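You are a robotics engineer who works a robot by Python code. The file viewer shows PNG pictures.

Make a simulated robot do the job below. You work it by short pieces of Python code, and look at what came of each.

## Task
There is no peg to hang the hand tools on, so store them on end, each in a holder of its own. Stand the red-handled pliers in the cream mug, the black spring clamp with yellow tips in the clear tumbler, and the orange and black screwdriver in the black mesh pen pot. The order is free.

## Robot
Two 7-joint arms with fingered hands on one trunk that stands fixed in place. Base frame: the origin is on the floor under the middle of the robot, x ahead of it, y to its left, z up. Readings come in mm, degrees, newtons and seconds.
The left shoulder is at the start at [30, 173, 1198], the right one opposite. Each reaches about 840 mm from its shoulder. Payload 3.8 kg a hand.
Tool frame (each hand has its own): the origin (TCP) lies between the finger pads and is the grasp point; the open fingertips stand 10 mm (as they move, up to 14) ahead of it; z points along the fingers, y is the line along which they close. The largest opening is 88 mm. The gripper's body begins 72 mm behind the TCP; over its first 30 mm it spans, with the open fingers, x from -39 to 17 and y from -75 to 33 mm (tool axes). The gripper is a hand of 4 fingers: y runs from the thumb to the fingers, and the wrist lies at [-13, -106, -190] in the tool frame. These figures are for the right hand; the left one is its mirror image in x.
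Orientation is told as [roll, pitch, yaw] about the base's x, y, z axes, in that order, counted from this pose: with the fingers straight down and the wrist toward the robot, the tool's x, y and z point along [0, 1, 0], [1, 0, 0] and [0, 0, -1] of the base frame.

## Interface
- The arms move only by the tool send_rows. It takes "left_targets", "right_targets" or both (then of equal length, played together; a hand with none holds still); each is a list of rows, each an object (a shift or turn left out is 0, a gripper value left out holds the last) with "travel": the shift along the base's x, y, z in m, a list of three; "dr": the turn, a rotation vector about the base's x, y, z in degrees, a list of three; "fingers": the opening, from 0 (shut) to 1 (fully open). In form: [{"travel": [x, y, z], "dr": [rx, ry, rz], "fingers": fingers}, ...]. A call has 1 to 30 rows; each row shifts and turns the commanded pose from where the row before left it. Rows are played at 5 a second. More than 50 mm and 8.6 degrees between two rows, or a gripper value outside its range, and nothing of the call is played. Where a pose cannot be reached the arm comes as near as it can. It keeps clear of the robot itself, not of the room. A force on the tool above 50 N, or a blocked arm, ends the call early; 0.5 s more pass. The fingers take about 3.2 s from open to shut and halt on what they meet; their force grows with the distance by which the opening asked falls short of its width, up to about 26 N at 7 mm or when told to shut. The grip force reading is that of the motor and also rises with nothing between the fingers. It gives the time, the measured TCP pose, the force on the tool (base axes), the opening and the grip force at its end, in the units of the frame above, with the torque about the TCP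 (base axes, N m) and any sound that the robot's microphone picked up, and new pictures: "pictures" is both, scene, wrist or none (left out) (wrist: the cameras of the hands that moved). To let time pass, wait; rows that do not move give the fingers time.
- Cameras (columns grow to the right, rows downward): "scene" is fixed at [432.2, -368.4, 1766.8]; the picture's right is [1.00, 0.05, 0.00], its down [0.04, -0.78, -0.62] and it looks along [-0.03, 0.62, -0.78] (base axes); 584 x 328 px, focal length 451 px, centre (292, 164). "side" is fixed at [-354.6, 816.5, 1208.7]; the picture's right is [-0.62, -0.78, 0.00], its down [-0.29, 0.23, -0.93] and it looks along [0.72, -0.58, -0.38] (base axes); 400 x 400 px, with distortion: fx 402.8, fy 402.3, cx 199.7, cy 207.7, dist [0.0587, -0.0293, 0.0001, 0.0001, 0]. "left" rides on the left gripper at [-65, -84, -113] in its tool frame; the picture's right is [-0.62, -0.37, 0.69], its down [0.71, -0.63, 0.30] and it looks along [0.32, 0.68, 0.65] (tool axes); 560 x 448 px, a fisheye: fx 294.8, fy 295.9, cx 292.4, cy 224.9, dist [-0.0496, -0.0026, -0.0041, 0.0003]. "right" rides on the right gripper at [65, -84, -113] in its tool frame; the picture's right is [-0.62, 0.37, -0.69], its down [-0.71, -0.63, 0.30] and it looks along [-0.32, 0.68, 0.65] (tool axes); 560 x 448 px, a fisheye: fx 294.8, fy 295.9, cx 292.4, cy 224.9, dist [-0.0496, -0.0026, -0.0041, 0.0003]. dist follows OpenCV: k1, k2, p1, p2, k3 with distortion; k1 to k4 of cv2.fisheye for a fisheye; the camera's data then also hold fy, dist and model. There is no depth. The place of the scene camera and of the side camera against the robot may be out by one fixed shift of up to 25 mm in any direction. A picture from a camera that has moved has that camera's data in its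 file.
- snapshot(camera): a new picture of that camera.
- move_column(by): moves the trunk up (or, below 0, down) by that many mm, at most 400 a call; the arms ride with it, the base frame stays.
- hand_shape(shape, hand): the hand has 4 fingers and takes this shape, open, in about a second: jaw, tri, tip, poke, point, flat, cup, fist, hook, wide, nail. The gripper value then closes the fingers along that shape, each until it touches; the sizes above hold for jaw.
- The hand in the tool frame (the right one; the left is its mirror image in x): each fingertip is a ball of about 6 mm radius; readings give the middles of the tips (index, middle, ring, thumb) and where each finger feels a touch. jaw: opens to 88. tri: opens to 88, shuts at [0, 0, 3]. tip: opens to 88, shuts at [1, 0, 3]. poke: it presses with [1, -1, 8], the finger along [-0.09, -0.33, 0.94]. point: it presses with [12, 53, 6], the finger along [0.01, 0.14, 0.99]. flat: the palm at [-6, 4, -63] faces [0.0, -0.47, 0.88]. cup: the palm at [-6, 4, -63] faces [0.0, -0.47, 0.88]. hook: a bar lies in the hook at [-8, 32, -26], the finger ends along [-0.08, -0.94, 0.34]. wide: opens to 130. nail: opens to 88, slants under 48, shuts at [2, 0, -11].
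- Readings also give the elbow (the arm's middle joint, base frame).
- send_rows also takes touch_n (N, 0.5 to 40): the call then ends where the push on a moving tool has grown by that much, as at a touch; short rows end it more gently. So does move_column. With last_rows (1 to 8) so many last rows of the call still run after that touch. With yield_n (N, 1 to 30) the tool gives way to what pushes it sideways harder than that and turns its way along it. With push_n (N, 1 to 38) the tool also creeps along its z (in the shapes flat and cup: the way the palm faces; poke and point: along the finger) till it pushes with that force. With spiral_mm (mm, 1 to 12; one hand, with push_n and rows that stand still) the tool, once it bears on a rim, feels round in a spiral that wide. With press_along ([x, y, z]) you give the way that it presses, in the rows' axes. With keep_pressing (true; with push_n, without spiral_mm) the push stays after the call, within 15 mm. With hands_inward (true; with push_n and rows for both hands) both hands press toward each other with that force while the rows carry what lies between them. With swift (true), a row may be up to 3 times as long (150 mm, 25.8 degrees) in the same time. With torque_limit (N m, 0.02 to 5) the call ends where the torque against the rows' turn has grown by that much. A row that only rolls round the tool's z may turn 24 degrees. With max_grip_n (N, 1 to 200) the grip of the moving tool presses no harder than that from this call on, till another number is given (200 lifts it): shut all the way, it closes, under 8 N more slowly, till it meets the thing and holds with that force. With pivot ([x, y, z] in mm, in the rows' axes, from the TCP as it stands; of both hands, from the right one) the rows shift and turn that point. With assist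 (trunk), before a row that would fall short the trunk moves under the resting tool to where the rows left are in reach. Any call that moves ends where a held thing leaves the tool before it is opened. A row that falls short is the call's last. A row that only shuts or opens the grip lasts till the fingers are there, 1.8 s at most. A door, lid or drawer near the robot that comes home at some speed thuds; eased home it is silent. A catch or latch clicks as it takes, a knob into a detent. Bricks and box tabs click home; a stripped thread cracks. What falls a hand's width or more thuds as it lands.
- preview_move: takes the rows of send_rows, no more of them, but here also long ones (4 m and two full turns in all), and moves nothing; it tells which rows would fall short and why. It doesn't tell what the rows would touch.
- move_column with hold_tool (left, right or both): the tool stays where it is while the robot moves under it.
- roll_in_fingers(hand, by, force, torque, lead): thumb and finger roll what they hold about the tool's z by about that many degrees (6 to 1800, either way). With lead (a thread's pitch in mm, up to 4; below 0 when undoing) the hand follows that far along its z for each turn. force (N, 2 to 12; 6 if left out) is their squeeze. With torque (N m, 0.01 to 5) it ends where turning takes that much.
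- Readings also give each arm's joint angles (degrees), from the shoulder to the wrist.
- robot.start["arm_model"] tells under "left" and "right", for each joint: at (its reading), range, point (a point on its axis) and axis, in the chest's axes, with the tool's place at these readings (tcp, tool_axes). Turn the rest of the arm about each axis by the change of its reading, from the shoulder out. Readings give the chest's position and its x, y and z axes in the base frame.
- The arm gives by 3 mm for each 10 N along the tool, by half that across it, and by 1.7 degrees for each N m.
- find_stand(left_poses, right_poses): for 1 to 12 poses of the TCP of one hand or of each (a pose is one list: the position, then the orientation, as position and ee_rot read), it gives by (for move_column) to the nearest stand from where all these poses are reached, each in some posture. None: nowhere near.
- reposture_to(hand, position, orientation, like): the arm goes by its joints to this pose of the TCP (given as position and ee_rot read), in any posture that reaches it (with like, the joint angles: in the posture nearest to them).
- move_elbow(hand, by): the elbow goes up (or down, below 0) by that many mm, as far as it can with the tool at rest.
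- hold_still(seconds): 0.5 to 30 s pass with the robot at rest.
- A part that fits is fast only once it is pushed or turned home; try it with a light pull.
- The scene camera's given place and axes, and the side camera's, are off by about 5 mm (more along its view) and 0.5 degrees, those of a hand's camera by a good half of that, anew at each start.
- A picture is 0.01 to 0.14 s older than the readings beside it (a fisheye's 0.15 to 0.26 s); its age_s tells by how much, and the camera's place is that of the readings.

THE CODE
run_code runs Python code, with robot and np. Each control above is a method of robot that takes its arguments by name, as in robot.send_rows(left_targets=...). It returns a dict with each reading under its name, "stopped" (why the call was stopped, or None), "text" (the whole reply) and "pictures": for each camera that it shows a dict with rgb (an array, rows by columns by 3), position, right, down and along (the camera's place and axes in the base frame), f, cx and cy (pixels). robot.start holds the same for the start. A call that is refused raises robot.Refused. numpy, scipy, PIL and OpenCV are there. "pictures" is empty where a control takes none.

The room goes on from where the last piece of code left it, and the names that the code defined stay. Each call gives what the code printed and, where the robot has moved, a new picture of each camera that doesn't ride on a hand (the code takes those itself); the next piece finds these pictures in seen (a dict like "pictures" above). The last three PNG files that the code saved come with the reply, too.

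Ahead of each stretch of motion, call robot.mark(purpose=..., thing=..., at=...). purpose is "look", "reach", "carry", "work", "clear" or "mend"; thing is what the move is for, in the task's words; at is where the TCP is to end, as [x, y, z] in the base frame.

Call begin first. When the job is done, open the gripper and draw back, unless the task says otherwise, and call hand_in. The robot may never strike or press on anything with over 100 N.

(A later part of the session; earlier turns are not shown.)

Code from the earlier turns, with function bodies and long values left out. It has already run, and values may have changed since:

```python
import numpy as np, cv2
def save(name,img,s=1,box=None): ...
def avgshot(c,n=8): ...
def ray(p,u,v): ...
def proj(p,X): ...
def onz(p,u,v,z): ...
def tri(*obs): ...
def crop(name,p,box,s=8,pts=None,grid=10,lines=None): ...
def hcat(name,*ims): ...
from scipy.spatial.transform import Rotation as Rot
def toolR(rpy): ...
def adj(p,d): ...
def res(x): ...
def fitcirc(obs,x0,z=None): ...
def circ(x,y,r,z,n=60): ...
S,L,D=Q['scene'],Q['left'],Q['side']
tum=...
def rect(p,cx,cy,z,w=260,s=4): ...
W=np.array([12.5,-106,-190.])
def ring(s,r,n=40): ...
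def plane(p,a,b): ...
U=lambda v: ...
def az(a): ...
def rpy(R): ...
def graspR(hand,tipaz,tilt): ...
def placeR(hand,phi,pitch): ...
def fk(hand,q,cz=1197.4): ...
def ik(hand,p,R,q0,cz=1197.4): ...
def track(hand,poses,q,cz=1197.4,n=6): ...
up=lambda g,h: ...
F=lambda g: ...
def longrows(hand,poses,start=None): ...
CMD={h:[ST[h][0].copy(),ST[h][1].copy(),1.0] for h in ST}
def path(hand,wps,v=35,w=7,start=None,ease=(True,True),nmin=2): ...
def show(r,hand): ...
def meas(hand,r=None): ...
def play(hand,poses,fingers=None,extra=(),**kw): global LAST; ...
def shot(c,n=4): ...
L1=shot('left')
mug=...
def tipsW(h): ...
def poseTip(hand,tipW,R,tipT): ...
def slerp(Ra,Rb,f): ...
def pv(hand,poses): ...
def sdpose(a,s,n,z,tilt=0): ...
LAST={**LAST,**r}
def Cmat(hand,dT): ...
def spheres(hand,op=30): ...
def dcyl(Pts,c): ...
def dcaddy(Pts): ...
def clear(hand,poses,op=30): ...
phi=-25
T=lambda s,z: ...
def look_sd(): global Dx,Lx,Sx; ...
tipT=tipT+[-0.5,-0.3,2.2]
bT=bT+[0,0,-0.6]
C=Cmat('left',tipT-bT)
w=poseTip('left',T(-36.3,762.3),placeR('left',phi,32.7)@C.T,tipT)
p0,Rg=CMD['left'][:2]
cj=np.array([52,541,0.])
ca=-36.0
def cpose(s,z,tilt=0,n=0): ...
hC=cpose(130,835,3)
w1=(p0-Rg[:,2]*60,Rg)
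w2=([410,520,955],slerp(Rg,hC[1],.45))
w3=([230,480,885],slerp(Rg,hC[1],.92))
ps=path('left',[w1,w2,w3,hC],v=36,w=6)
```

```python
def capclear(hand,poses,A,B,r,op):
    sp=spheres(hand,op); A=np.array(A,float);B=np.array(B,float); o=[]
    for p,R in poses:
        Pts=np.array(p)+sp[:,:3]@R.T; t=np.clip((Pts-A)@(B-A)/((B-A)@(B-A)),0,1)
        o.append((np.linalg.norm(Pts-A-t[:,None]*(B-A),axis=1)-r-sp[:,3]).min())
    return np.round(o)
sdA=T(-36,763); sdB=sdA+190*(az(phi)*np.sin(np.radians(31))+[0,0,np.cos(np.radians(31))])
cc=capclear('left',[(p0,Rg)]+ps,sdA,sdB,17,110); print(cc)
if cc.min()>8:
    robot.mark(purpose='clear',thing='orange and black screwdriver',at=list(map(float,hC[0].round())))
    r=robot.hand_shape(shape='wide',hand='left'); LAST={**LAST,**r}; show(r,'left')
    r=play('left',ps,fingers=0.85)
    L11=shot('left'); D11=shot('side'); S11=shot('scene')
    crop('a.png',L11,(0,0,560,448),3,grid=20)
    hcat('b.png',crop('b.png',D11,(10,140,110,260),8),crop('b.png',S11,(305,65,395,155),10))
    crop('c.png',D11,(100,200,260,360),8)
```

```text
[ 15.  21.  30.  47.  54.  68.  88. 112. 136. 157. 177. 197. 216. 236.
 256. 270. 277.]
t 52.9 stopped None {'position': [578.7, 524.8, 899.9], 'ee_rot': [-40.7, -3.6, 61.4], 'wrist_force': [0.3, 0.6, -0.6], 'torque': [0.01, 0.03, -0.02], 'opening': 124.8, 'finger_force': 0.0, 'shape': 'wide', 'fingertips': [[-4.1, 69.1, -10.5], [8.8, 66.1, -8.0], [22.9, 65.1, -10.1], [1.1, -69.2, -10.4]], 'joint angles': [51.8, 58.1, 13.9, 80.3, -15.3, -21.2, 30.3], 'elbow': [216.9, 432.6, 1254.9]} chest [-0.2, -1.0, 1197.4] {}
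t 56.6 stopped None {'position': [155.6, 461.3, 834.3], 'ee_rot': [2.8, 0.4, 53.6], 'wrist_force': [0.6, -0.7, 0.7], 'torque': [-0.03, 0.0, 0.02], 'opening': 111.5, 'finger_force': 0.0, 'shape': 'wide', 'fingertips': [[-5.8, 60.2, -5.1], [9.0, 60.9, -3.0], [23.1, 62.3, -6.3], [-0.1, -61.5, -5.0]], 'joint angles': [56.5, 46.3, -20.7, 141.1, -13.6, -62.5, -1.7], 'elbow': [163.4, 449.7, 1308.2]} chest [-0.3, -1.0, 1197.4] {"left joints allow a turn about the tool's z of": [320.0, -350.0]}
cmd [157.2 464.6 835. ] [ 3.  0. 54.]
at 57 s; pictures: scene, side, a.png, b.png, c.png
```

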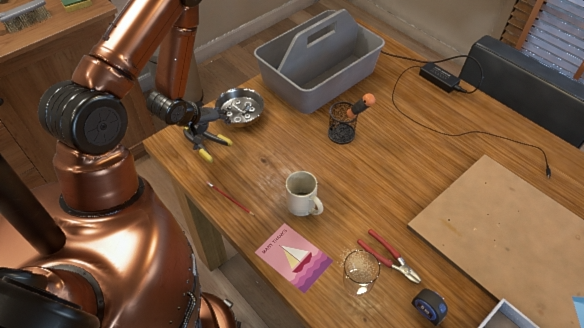

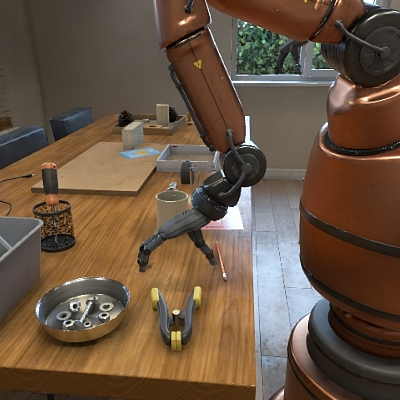

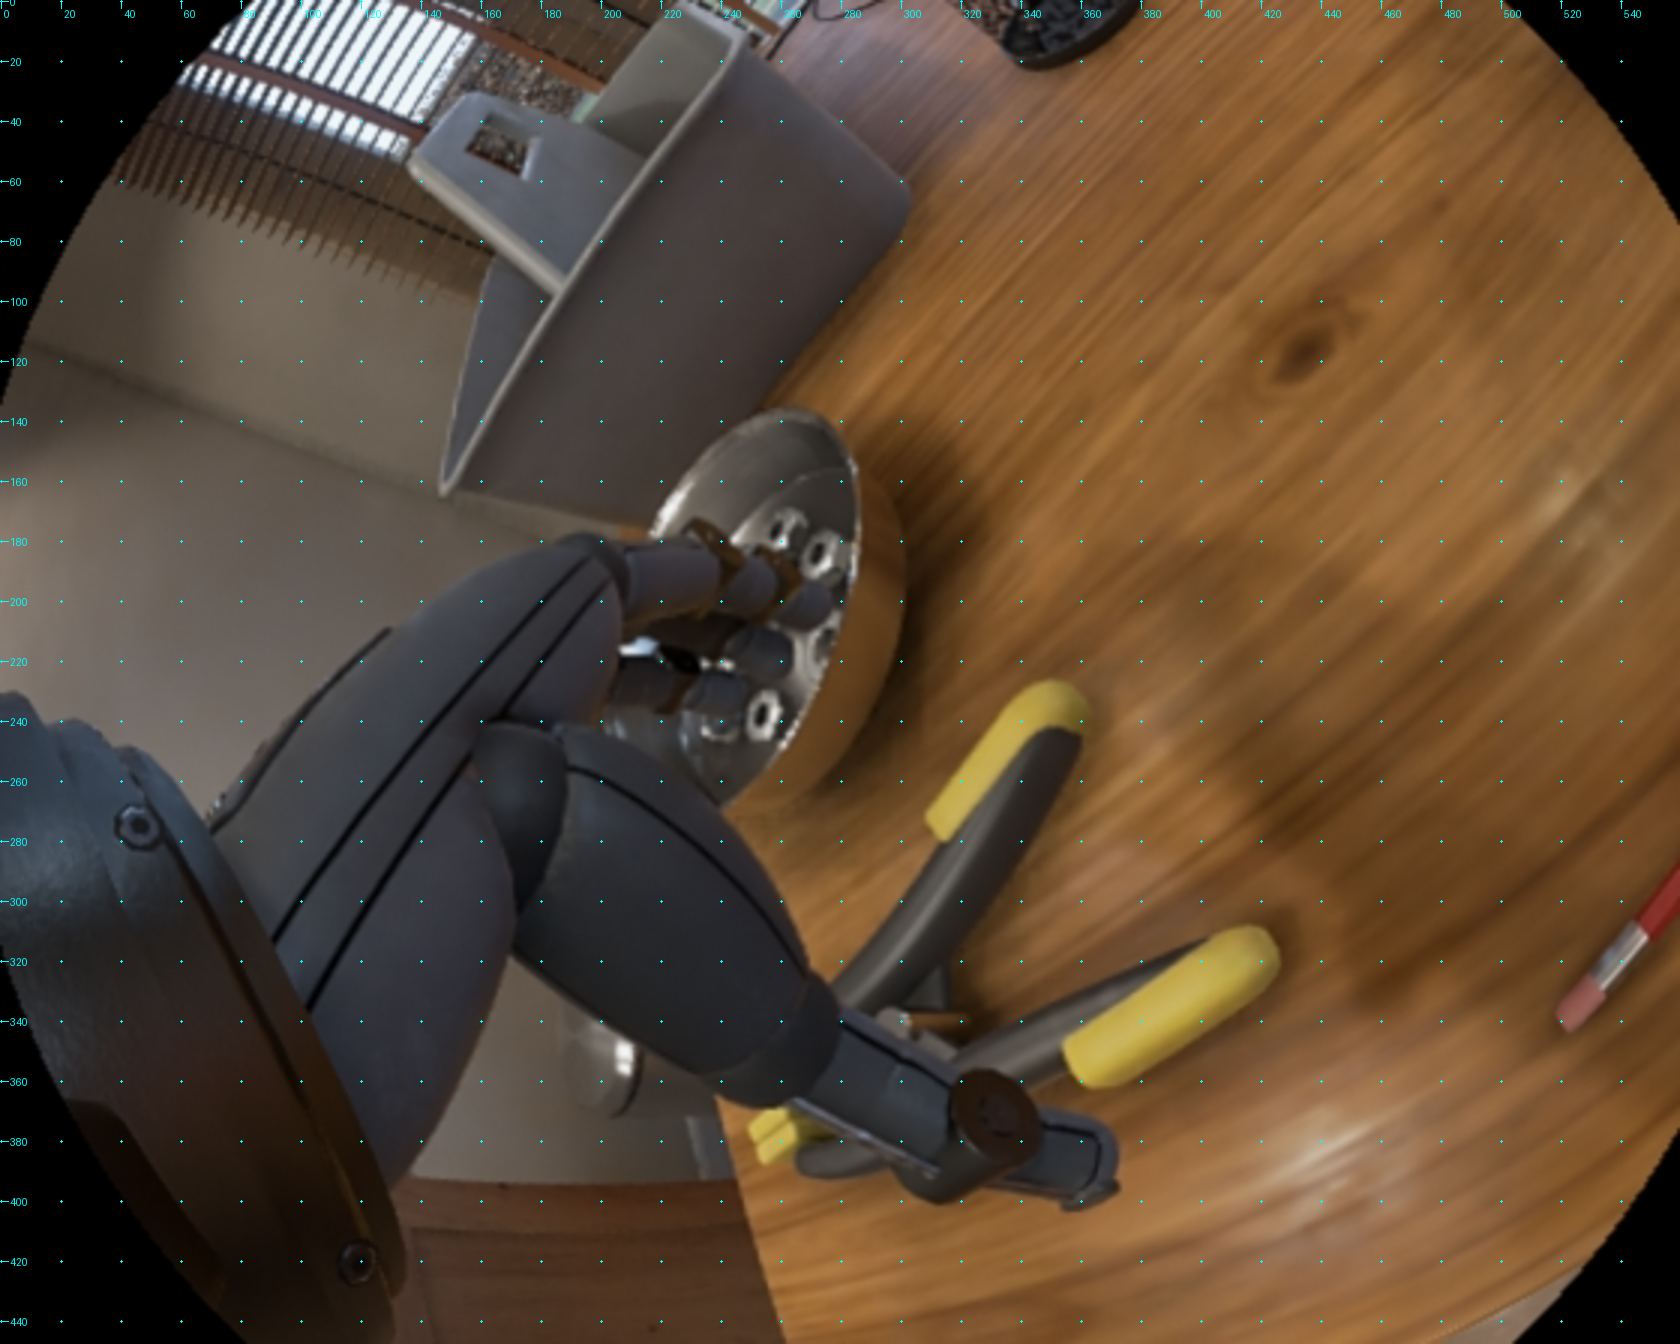

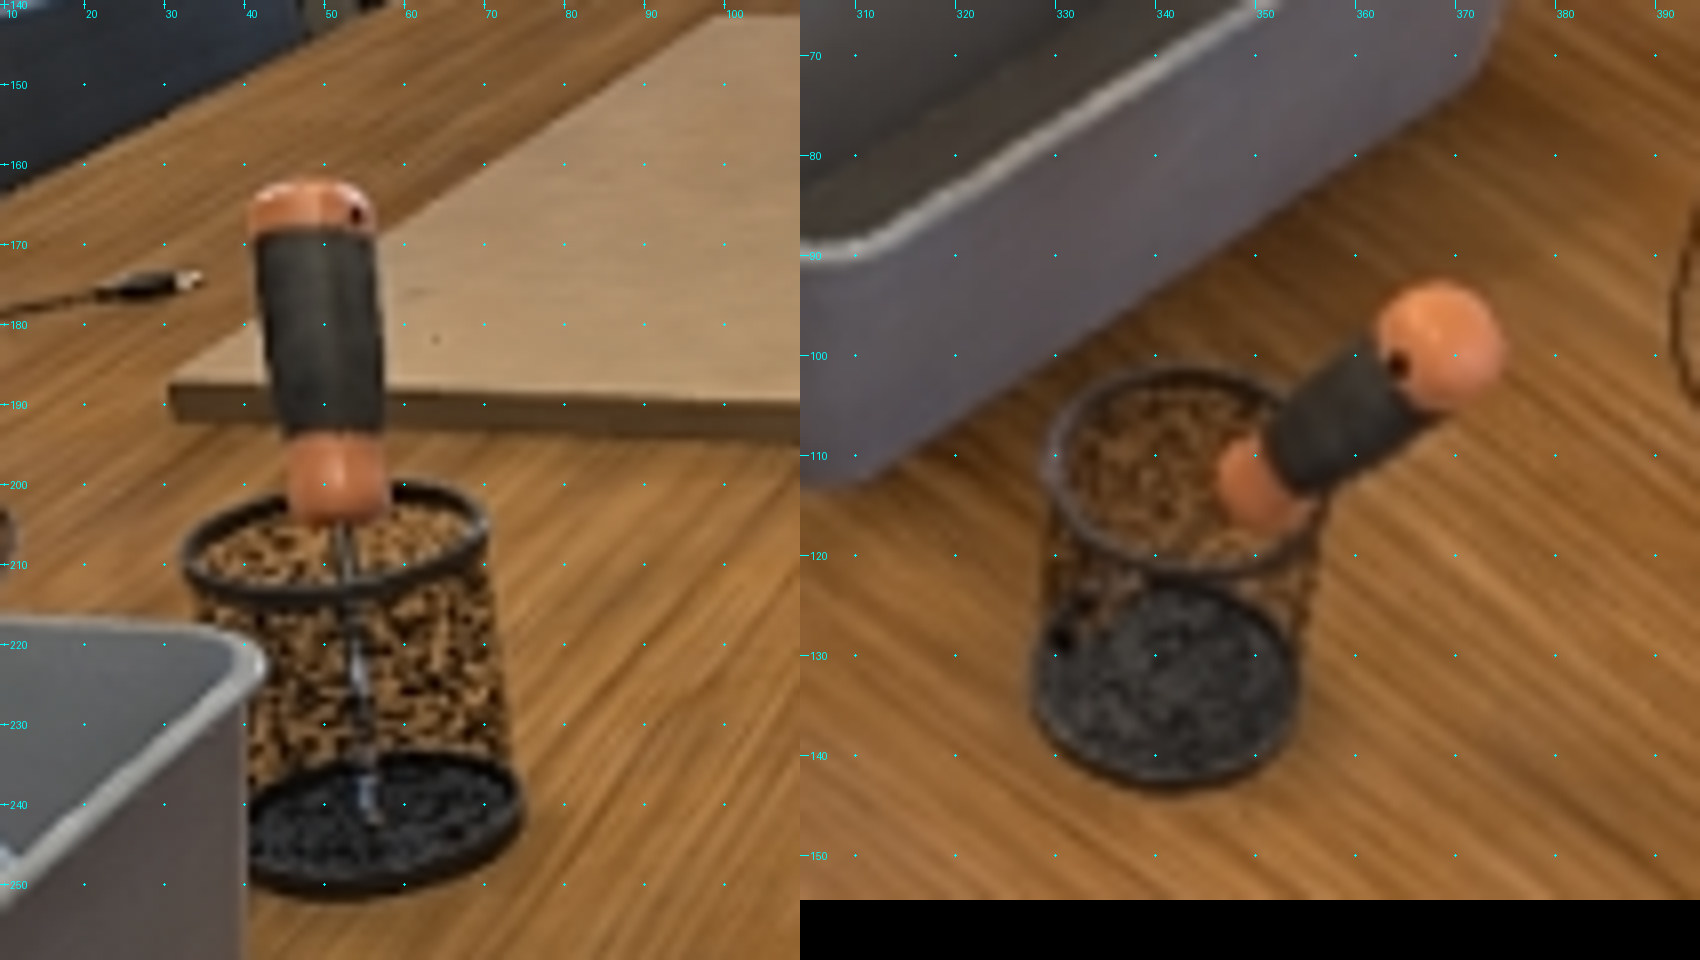

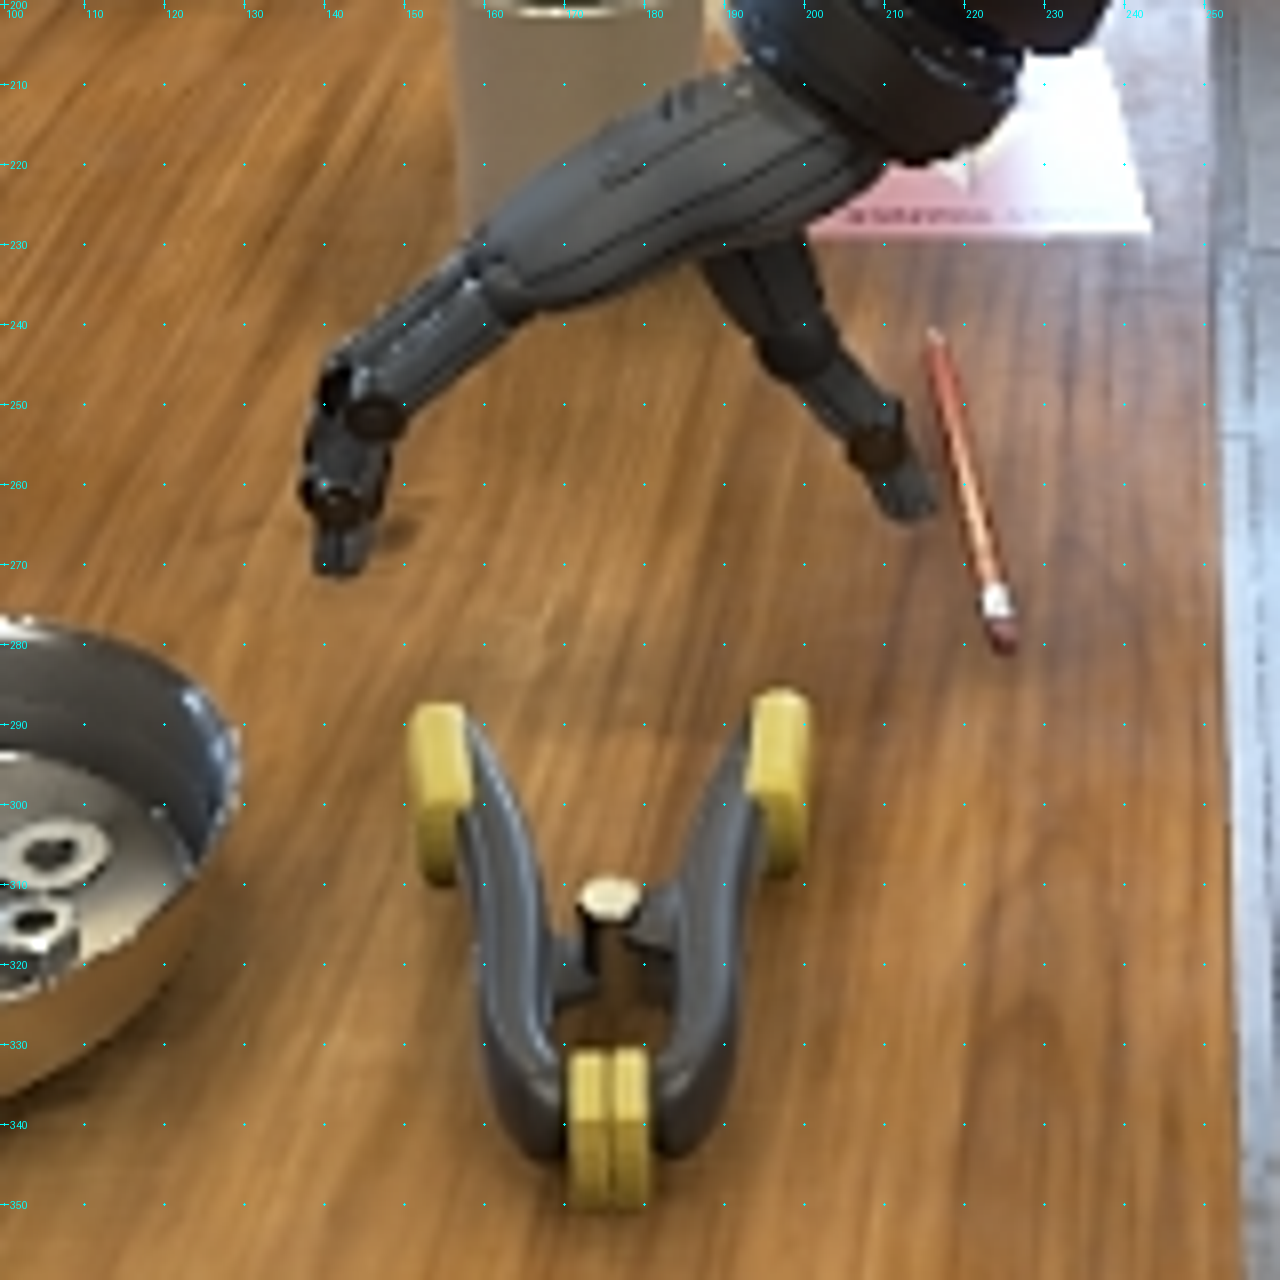

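```python
for p_,uv in((L1,(505,126.5)),(L1,(480,133)),(L,(450,174)),(L,(435,182))):
    print([ (z,round(np.linalg.norm(onz(p_,*uv,z)[:2]-mug[:2]),1)) for z in (762,766,770,774)])
print([ (q4,round(np.linalg.norm(np.diff(fk('right',[0,90,0,q4,0,0,0])[2][[1,5]],axis=0)))) for q4 in (2,10,20,30,40,50,60,130,140,147)])
pt=np.array([692.5,90,0]); pa=135.9
def ppose(s,z,n=0,roll=0):
    R=graspR('right',pa-180,0); return (pt+az(pa)*s+R[:,1]*n+[0,0,z],R@Rot.from_rotvec([roll,0,0],degrees=True).as_matrix())
gP=ppose(138,769.7)
def ease(n):
    sp=np.minimum(np.minimum((np.arange(n)+1)/3,(n-np.arange(n))/3),1); return np.cumsum(sp)/sp.sum()
def standup(hand,g,tipT,R1,t1,n=20,lift=10,f0=.85):
    t0=g[0]+g[1]@tipT; t1=np.r_[t1[:2],t0[2] if len(t1)<3 else t1[2]]; o=[]
    for f in ease(n):
        o.append(poseTip(hand,t0+(t1-t0)*f+[0,0,lift*max(0,(f-f0)/(1-f0))**1.5],slerp(g[1],R1,f),tipT))
    return o
tP=np.array([-138,0,1.])
for ph,t1 in((80,[600,180]),(70,[610,170]),(90,[580,200])):
    R1=placeR('right',ph,4); su=standup('right',gP,tP,R1,t1)
    rest=[poseTip('right',[540,230,870],R1,tP),poseTip('right',[408,297,880],R1,tP),poseTip('right',[408,297,770],R1,tP),poseTip('right',np.r_[mug[:2],768]-28*az(ph),placeR('right',ph,28),tP)]
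    print(ph,clear('right',[gP]+su,55),clear('right',rest,55))
    print([round(np.linalg.norm(p+R@(W*[-1,1,1])-[30,-173,1198])) for p,R in [gP]+su+rest])
    pv('right',[up(gP,140),gP]+su+rest)
```

```text
[(762, np.float64(37.6)), (766, np.float64(34.8)), (770, np.float64(32.0)), (774, np.float64(29.2))]
[(762, np.float64(38.0)), (766, np.float64(35.3)), (770, np.float64(32.5)), (774, np.float64(29.8))]
[(762, np.float64(34.9)), (766, np.float64(32.9)), (770, np.float64(30.9)), (774, np.float64(28.9))]
[(762, np.float64(34.0)), (766, np.float64(31.6)), (770, np.float64(29.2)), (774, np.float64(26.8))]
[(2, 621), (10, 624), (20, 623), (30, 617), (40, 607), (50, 592), (60, 573), (130, 327), (140, 280), (147, 245)]
80 {'pot': 276, 'mug': 92, 'tum': 12, 'bowl': 439, 'tape': 93, 'mugh': 64, 'caddy': 400, 'table': -1} {'pot': 185, 'mug': 6, 'tum': 128, 'bowl': 261, 'tape': 211, 'mugh': 27, 'caddy': 247, 'table': 89}
[617, 616, 614, 610, 607, 603, 599, 595, 592, 588, 584, 580, 577, 573, 570, 567, 564, 560, 556, 553, 552, 484, 432, 488, 489]
every row is in reach
right fingertips at the last pose, as now bent (base frame): [[464.0, 328.0, 895.0], [464.0, 322.0, 882.0], [462.0, 313.0, 871.0], [366.0, 342.0, 891.0]]
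70 {'pot': 280, 'mug': 92, 'tum': 12, 'bowl': 439, 'tape': 86, 'mugh': 64, 'caddy': 403, 'table': -1} {'pot': 190, 'mug': 6, 'tum': 129, 'bowl': 262, 'tape': 215, 'mugh': 27, 'caddy': 242, 'table': 89}
[617, 616, 613, 610, 606, 602, 598, 594, 590, 585, 581, 577, 573, 569, 565, 561, 558, 554, 550, 547, 545, 479, 438, 493, 498]
every row is in reach
right fingertips at the last pose, as now bent (base frame): [[468.0, 318.0, 895.0], [467.0, 312.0, 882.0], [464.0, 303.0, 871.0], [374.0, 349.0, 891.0]]
90 {'pot': 265, 'mug': 92, 'tum': 12, 'bowl': 439, 'tape': 113, 'mugh': 64, 'caddy': 388, 'table': -1} {'pot': 181, 'mug': 6, 'tum': 116, 'bowl': 261, 'tape': 209, 'mugh': 28, 'caddy': 250, 'table': 89}
[617, 616, 614, 610, 607, 603, 600, 597, 593, 590, 586, 583, 580, 577, 574, 572, 569, 567, 563, 560, 559, 498, 435, 491, 487]
right hand would fall short: row 26 (row 26: joint 5 at its end (1 is at the shoulder); short by 8.0 mm and 6.0 degrees; another posture of the arm reaches the last pose; with assist the robot looks for a place from which the rows are in reach)
right fingertips at the last pose, as now bent (base frame): [[457.0, 337.0, 895.0], [458.0, 331.0, 882.0], [458.0, 322.0, 871.0], [358.0, 333.0, 891.0]]
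at 57 s; pictures: scene, side
```

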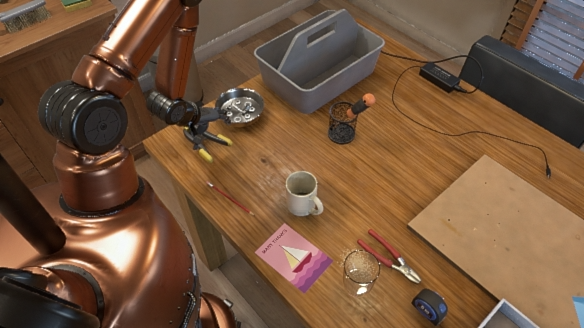

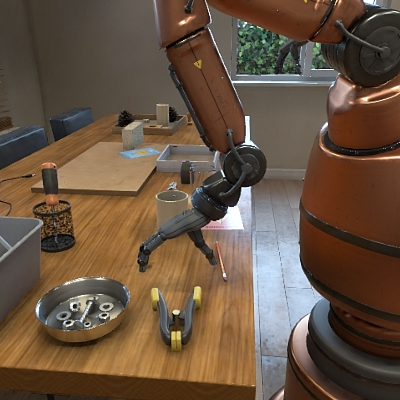

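```python
w1=([592,60,985],slerp(CMD['right'][1],gP[1],.75))
ps=path('right',[w1,up(gP,115),up(gP,42)],v=42,w=7); cl=clear('right',ps,75); print(len(ps),cl)
r=pv('right',ps+[gP])
if 'every row is in reach' in r['text'] and cl['tum']>15:
    robot.mark(purpose='reach',thing='red-handled pliers',at=list(map(float,gP[0].round())))
    r=play('right',ps,fingers=0.80,extra=[{}])
    R1_=shot('right'); D12=shot('side'); S12=shot('scene')
    ln=[np.linspace(pt+[0,0,768],pt+az(pa)*172+[0,0,767],10),circ(*tum),circ(*mug)]+[circ(t[0],t[1],6,t[2]-42) for t in tipsW('right')]
    crop('a.png',R1_,(0,0,560,448),3,grid=20,lines=ln)
    crop('b.png',D12,(120,100,240,220),9,lines=ln)
```

```text
18 {'pot': 288, 'mug': 111, 'tum': 25, 'bowl': 449, 'tape': 124, 'mugh': 92, 'caddy': 412, 'table': 41}
every row is in reach
right fingertips at the last pose, as now bent (base frame): [[623.0, 225.0, 769.0], [634.0, 216.0, 768.0], [644.0, 206.0, 771.0], [558.0, 150.0, 770.0]]
t 60.6 stopped None {'position': [593.0, 185.2, 812.1], 'ee_rot': [0.1, 0.0, 46.1], 'wrist_force': [0.0, -0.3, 0.3], 'torque': [0.01, -0.01, 0.0], 'opening': 69.7, 'finger_force': 0.1, 'shape': 'jaw', 'fingertips': [[4.6, 40.8, 3.1], [-9.4, 41.1, 2.7], [-23.0, 42.2, 0.4], [-0.3, -42.0, 3.1]], 'joint angles': [-21.0, 96.3, 0.1, 44.0, -6.0, 13.8, -24.1], 'elbow': [326.3, -42.6, 1168.9]} chest [-0.2, -1.0, 1197.4] {"right joints allow a turn about the tool's z of": [60.0, -20.0]}
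cmd [593.4 186.  811.7] [ 0.   0.  45.9]
at 61 s; pictures: scene, side, a.png, b.png
```

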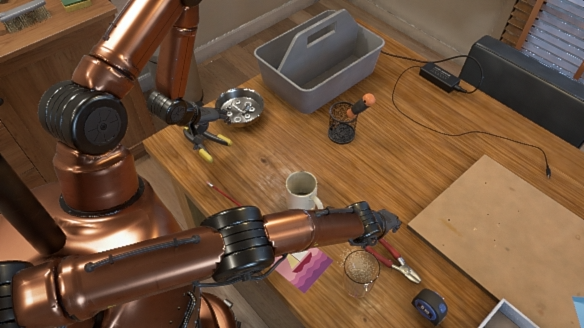

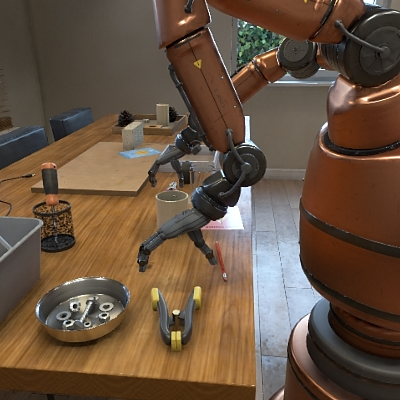

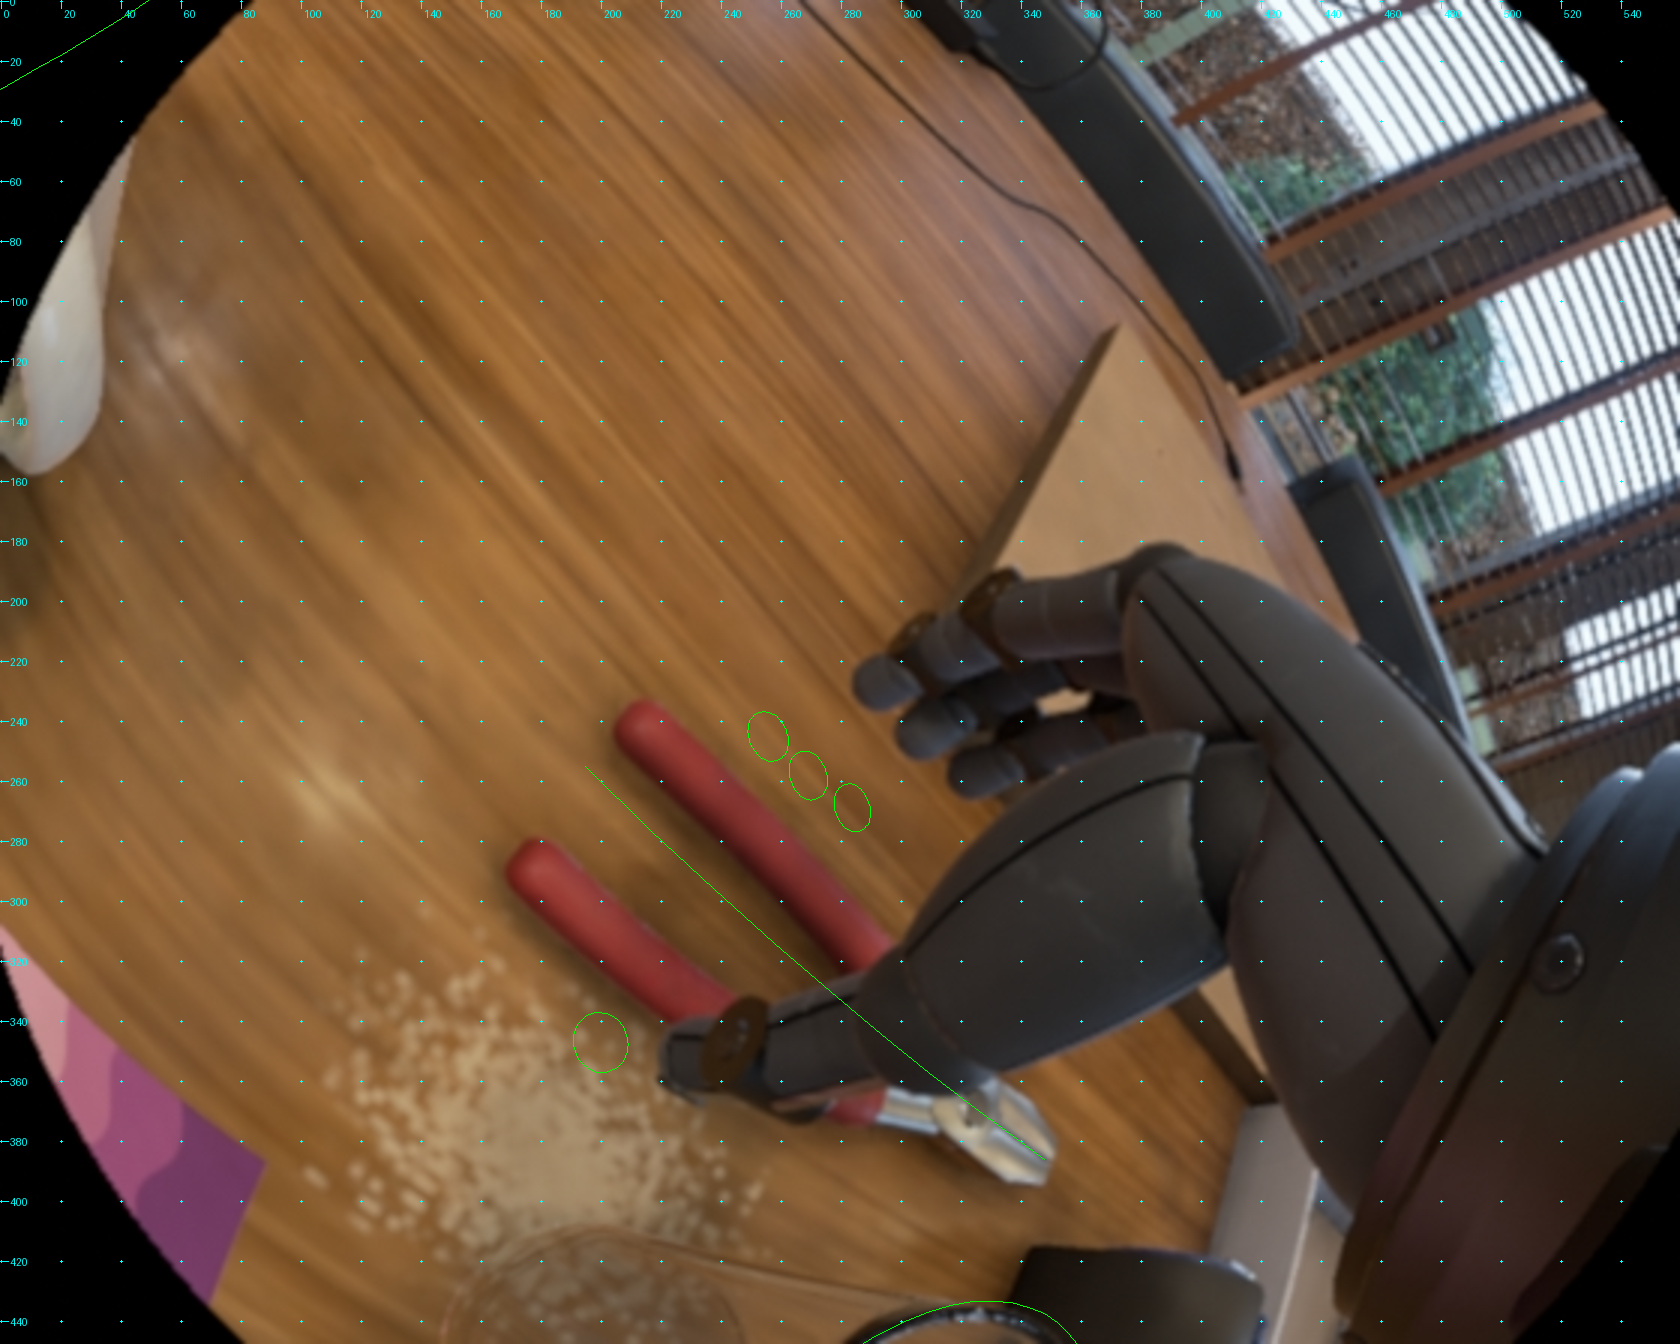

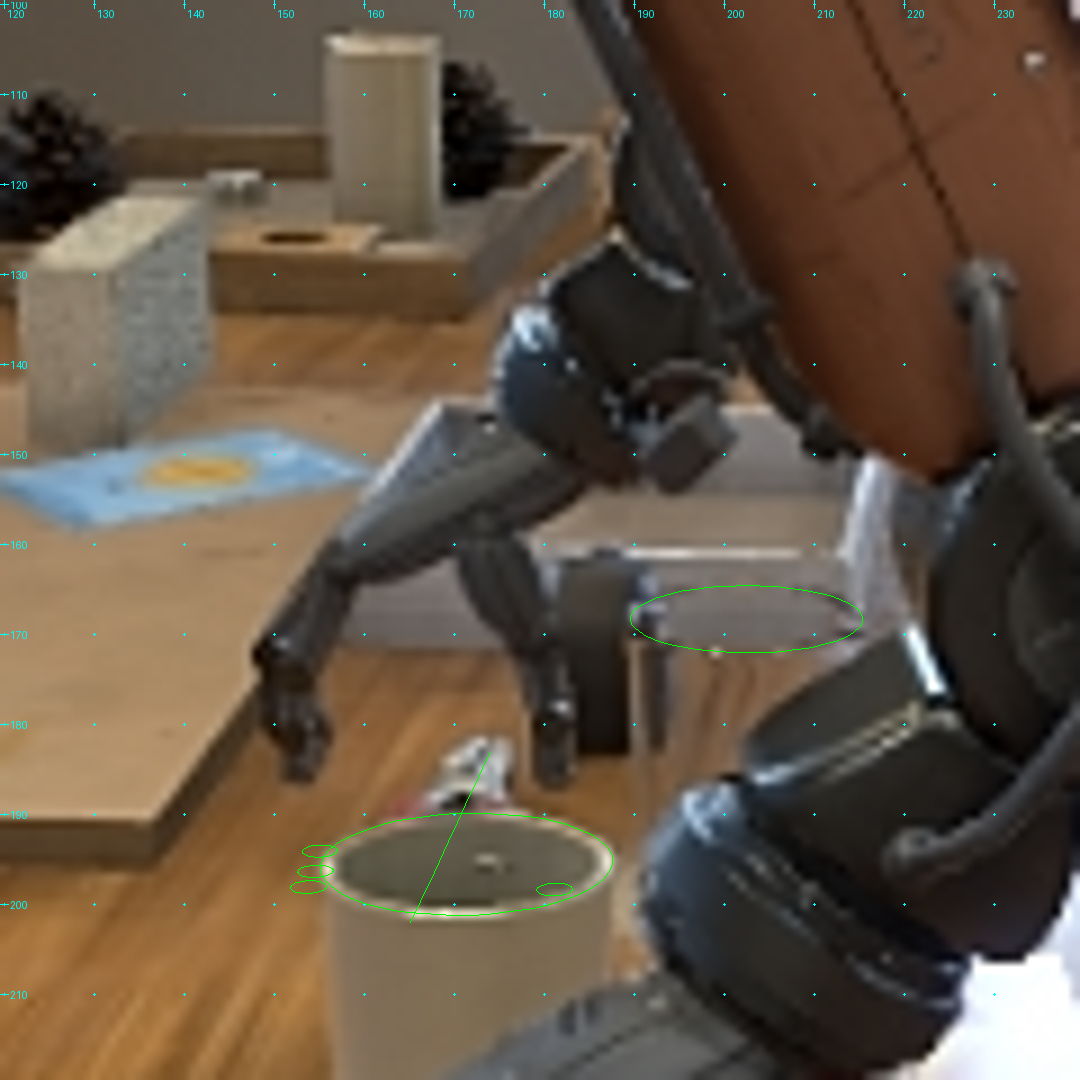

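```python
print(tri((R1_,214,243),(S,370,231),(L,404.5,108)),tri((R1_,179,290),(S,359,241),(L,424.7,103)),tri((R1_,347,390),(S,419.5,281.5),(L,406.5,49)))
print('card C',tri((R1_,88,386.5),(S,332.9,260),(L,468.2,99.2)))
robot.mark(purpose='reach',thing='red-handled pliers',at=list(map(float,gP[0].round())))
zs=[36,29,22,15,10,6,3.5,2,1,0.2,-0.6,-1.4,-2.2,-3]
r=play('right',[up(gP,z) for z in zs],touch_n=2.5)
R2=shot('right'); D12=shot('side')
hcat('a.png',crop('a.png',R2,(140,170,420,448),3,grid=20),crop('b.png',D12,(130,110,230,210),9,lines=[circ(*tum)]))
```

```text
(array([586. , 220. , 766.8]), [2.4, 0.9, 1.6]) (array([557.3, 190.5, 766.8]), [1.9, 0.7, 1.2]) (array([691.8,  89.1, 770.4]), [3.5, 2.2, 1.2])
card C (array([493. , 138.6, 762.2]), [0.6, 0.3, 0.4])
t 64.4 stopped stopped in row 14 (right hand): the force on the tool changed by as much as was asked; the commanded pose now lies on the row's line, as far along as the tool got {'position': [594.7, 187.2, 768.7], 'ee_rot': [0.1, -0.1, 46.1], 'wrist_force': [0.4, 0.1, 1.1], 'torque': [0.0, -0.05, 0.0], 'opening': 69.9, 'finger_force': 0.0, 'shape': 'jaw', 'fingertips': [[4.6, 40.8, 3.1], [-9.4, 41.1, 2.7], [-23.0, 42.2, 0.4], [-0.3, -42.0, 3.1]], 'touch': [None, [-8.4, 42.2, 10.4], None, None], 'joint angles': [-18.8, 106.8, 2.3, 29.5, -6.6, 17.7, -27.1], 'elbow': [314.0, -34.9, 1111.3]} chest [-0.4, -0.9, 1197.4] {"right joints allow a turn about the tool's z of": [40.0, -10.0], 'stopped in row 14 (right hand)': "the force on the tool changed by as much as was asked; the commanded pose now lies on the row's line, as far along as the tool got"}
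cmd [594.7 187.2 768.7] [ 0.1 -0.1 46.1]
at 64 s; pictures: scene, side, b.png, a.png
```

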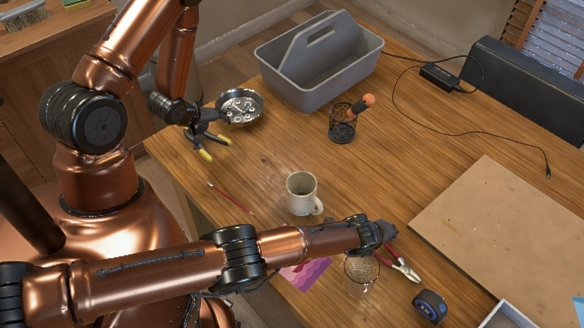

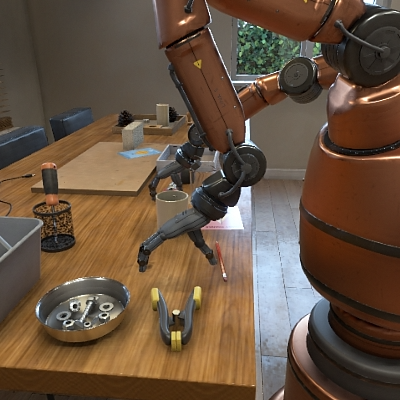

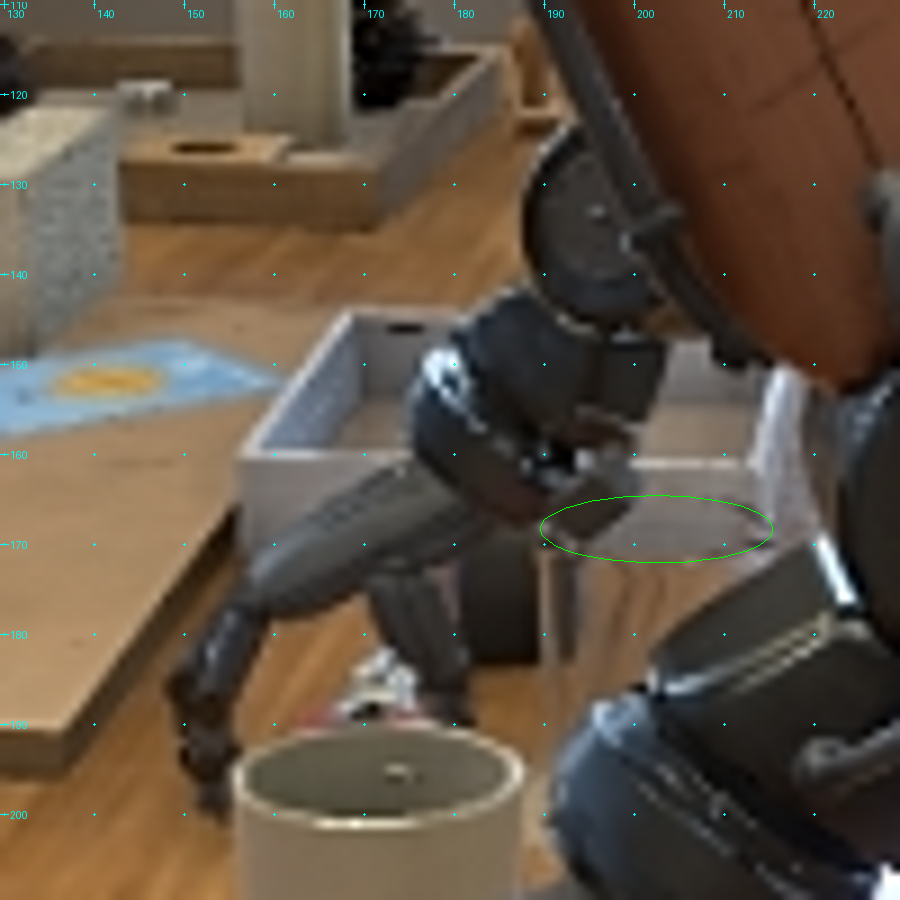

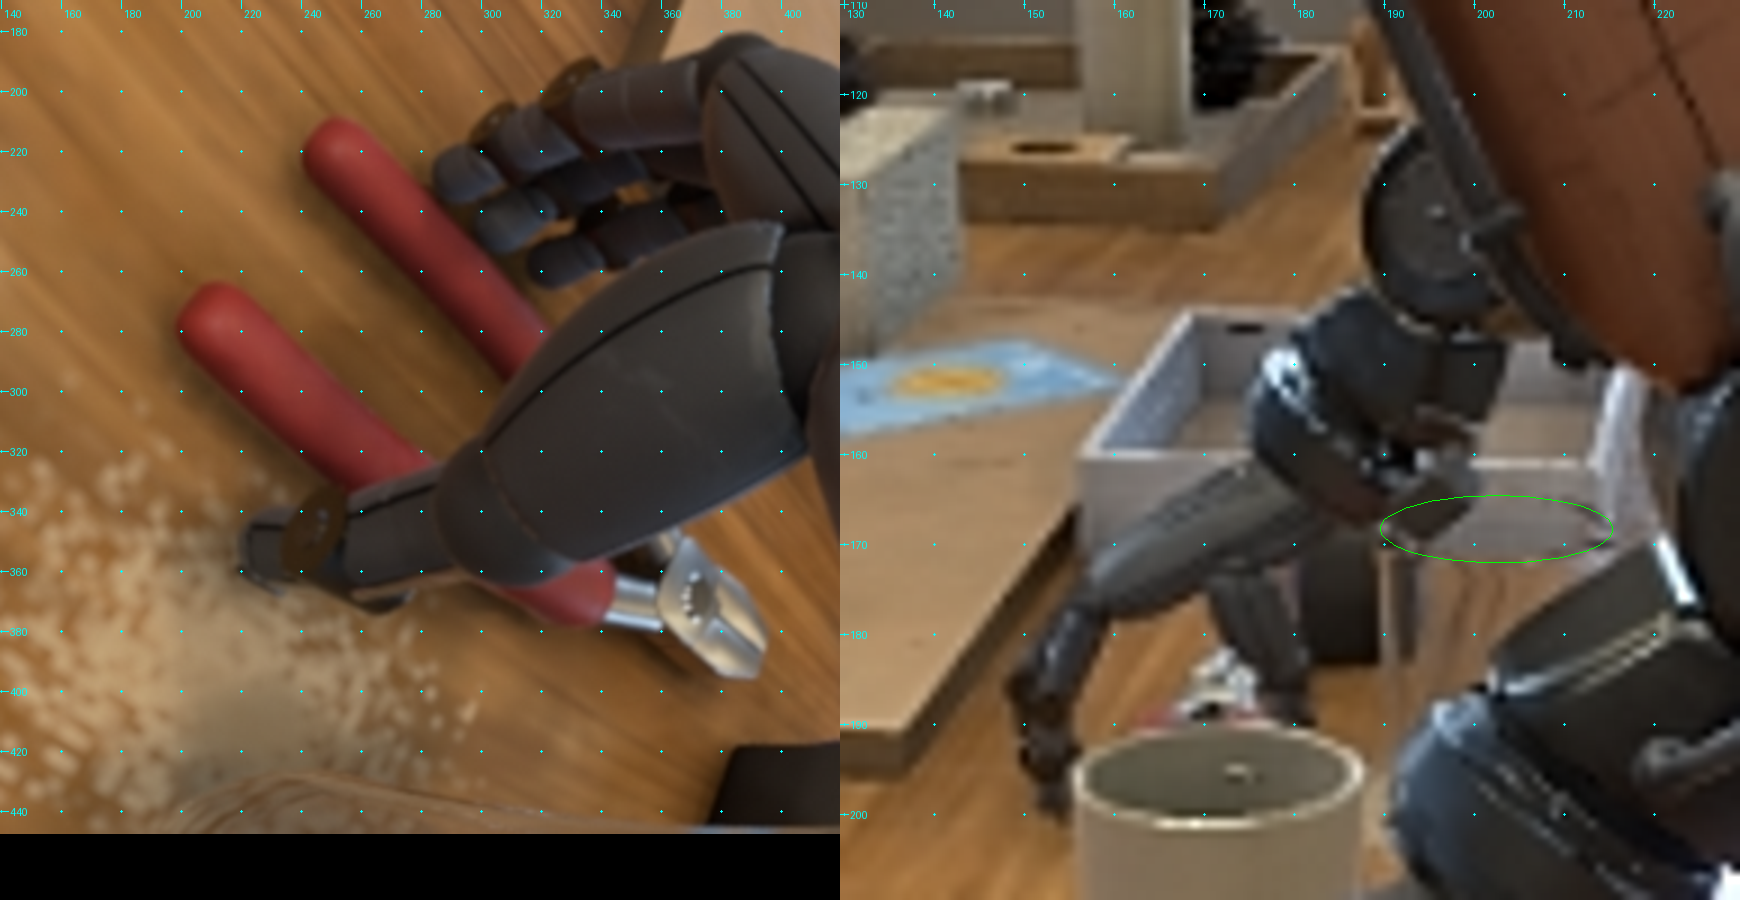

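```python
r=play('right',[(CMD['right'][0]+[0,0,0.3],CMD['right'][1])],extra=[{'fingers':0.0},{},{},{}],max_grip_n=13)
R3=shot('right'); S13=shot('scene'); D13=shot('side')
hcat('a.png',crop('a.png',R3,(170,170,420,420),4,grid=20),crop('b.png',S13,(330,210,430,310),9))
```

```text
t 66.5 stopped None {'position': [593.3, 186.6, 769.6], 'ee_rot': [0.1, -0.1, 46.2], 'wrist_force': [-0.8, 0.4, 1.7], 'mean force': [0.12, 0.3, 1.14], 'torque': [0.02, -0.06, 0.07], 'opening': 48.3, 'finger_force': 12.8, 'shape': 'jaw', 'fingertips': [[4.4, 30.1, 2.7], [-8.9, 30.2, 2.9], [-22.8, 30.8, 0.0], [-0.3, -32.5, 3.0]], 'touch': [[5.0, 26.7, 3.5], [-9.1, 28.0, 3.9], [-22.6, 27.0, 0.3], [-1.0, -27.7, 2.7]], 'joint angles': [-18.8, 106.3, 2.2, 30.5, -6.6, 17.2, -27.1], 'elbow': [311.8, -41.5, 1112.6]} chest [-0.4, -0.9, 1197.4] {"right joints allow a turn about the tool's z of": [40.0, -10.0]}
cmd [594.7 187.2 769. ] [ 0.1 -0.1 46.1]
at 67 s; pictures: scene, side, b.png, a.png
```

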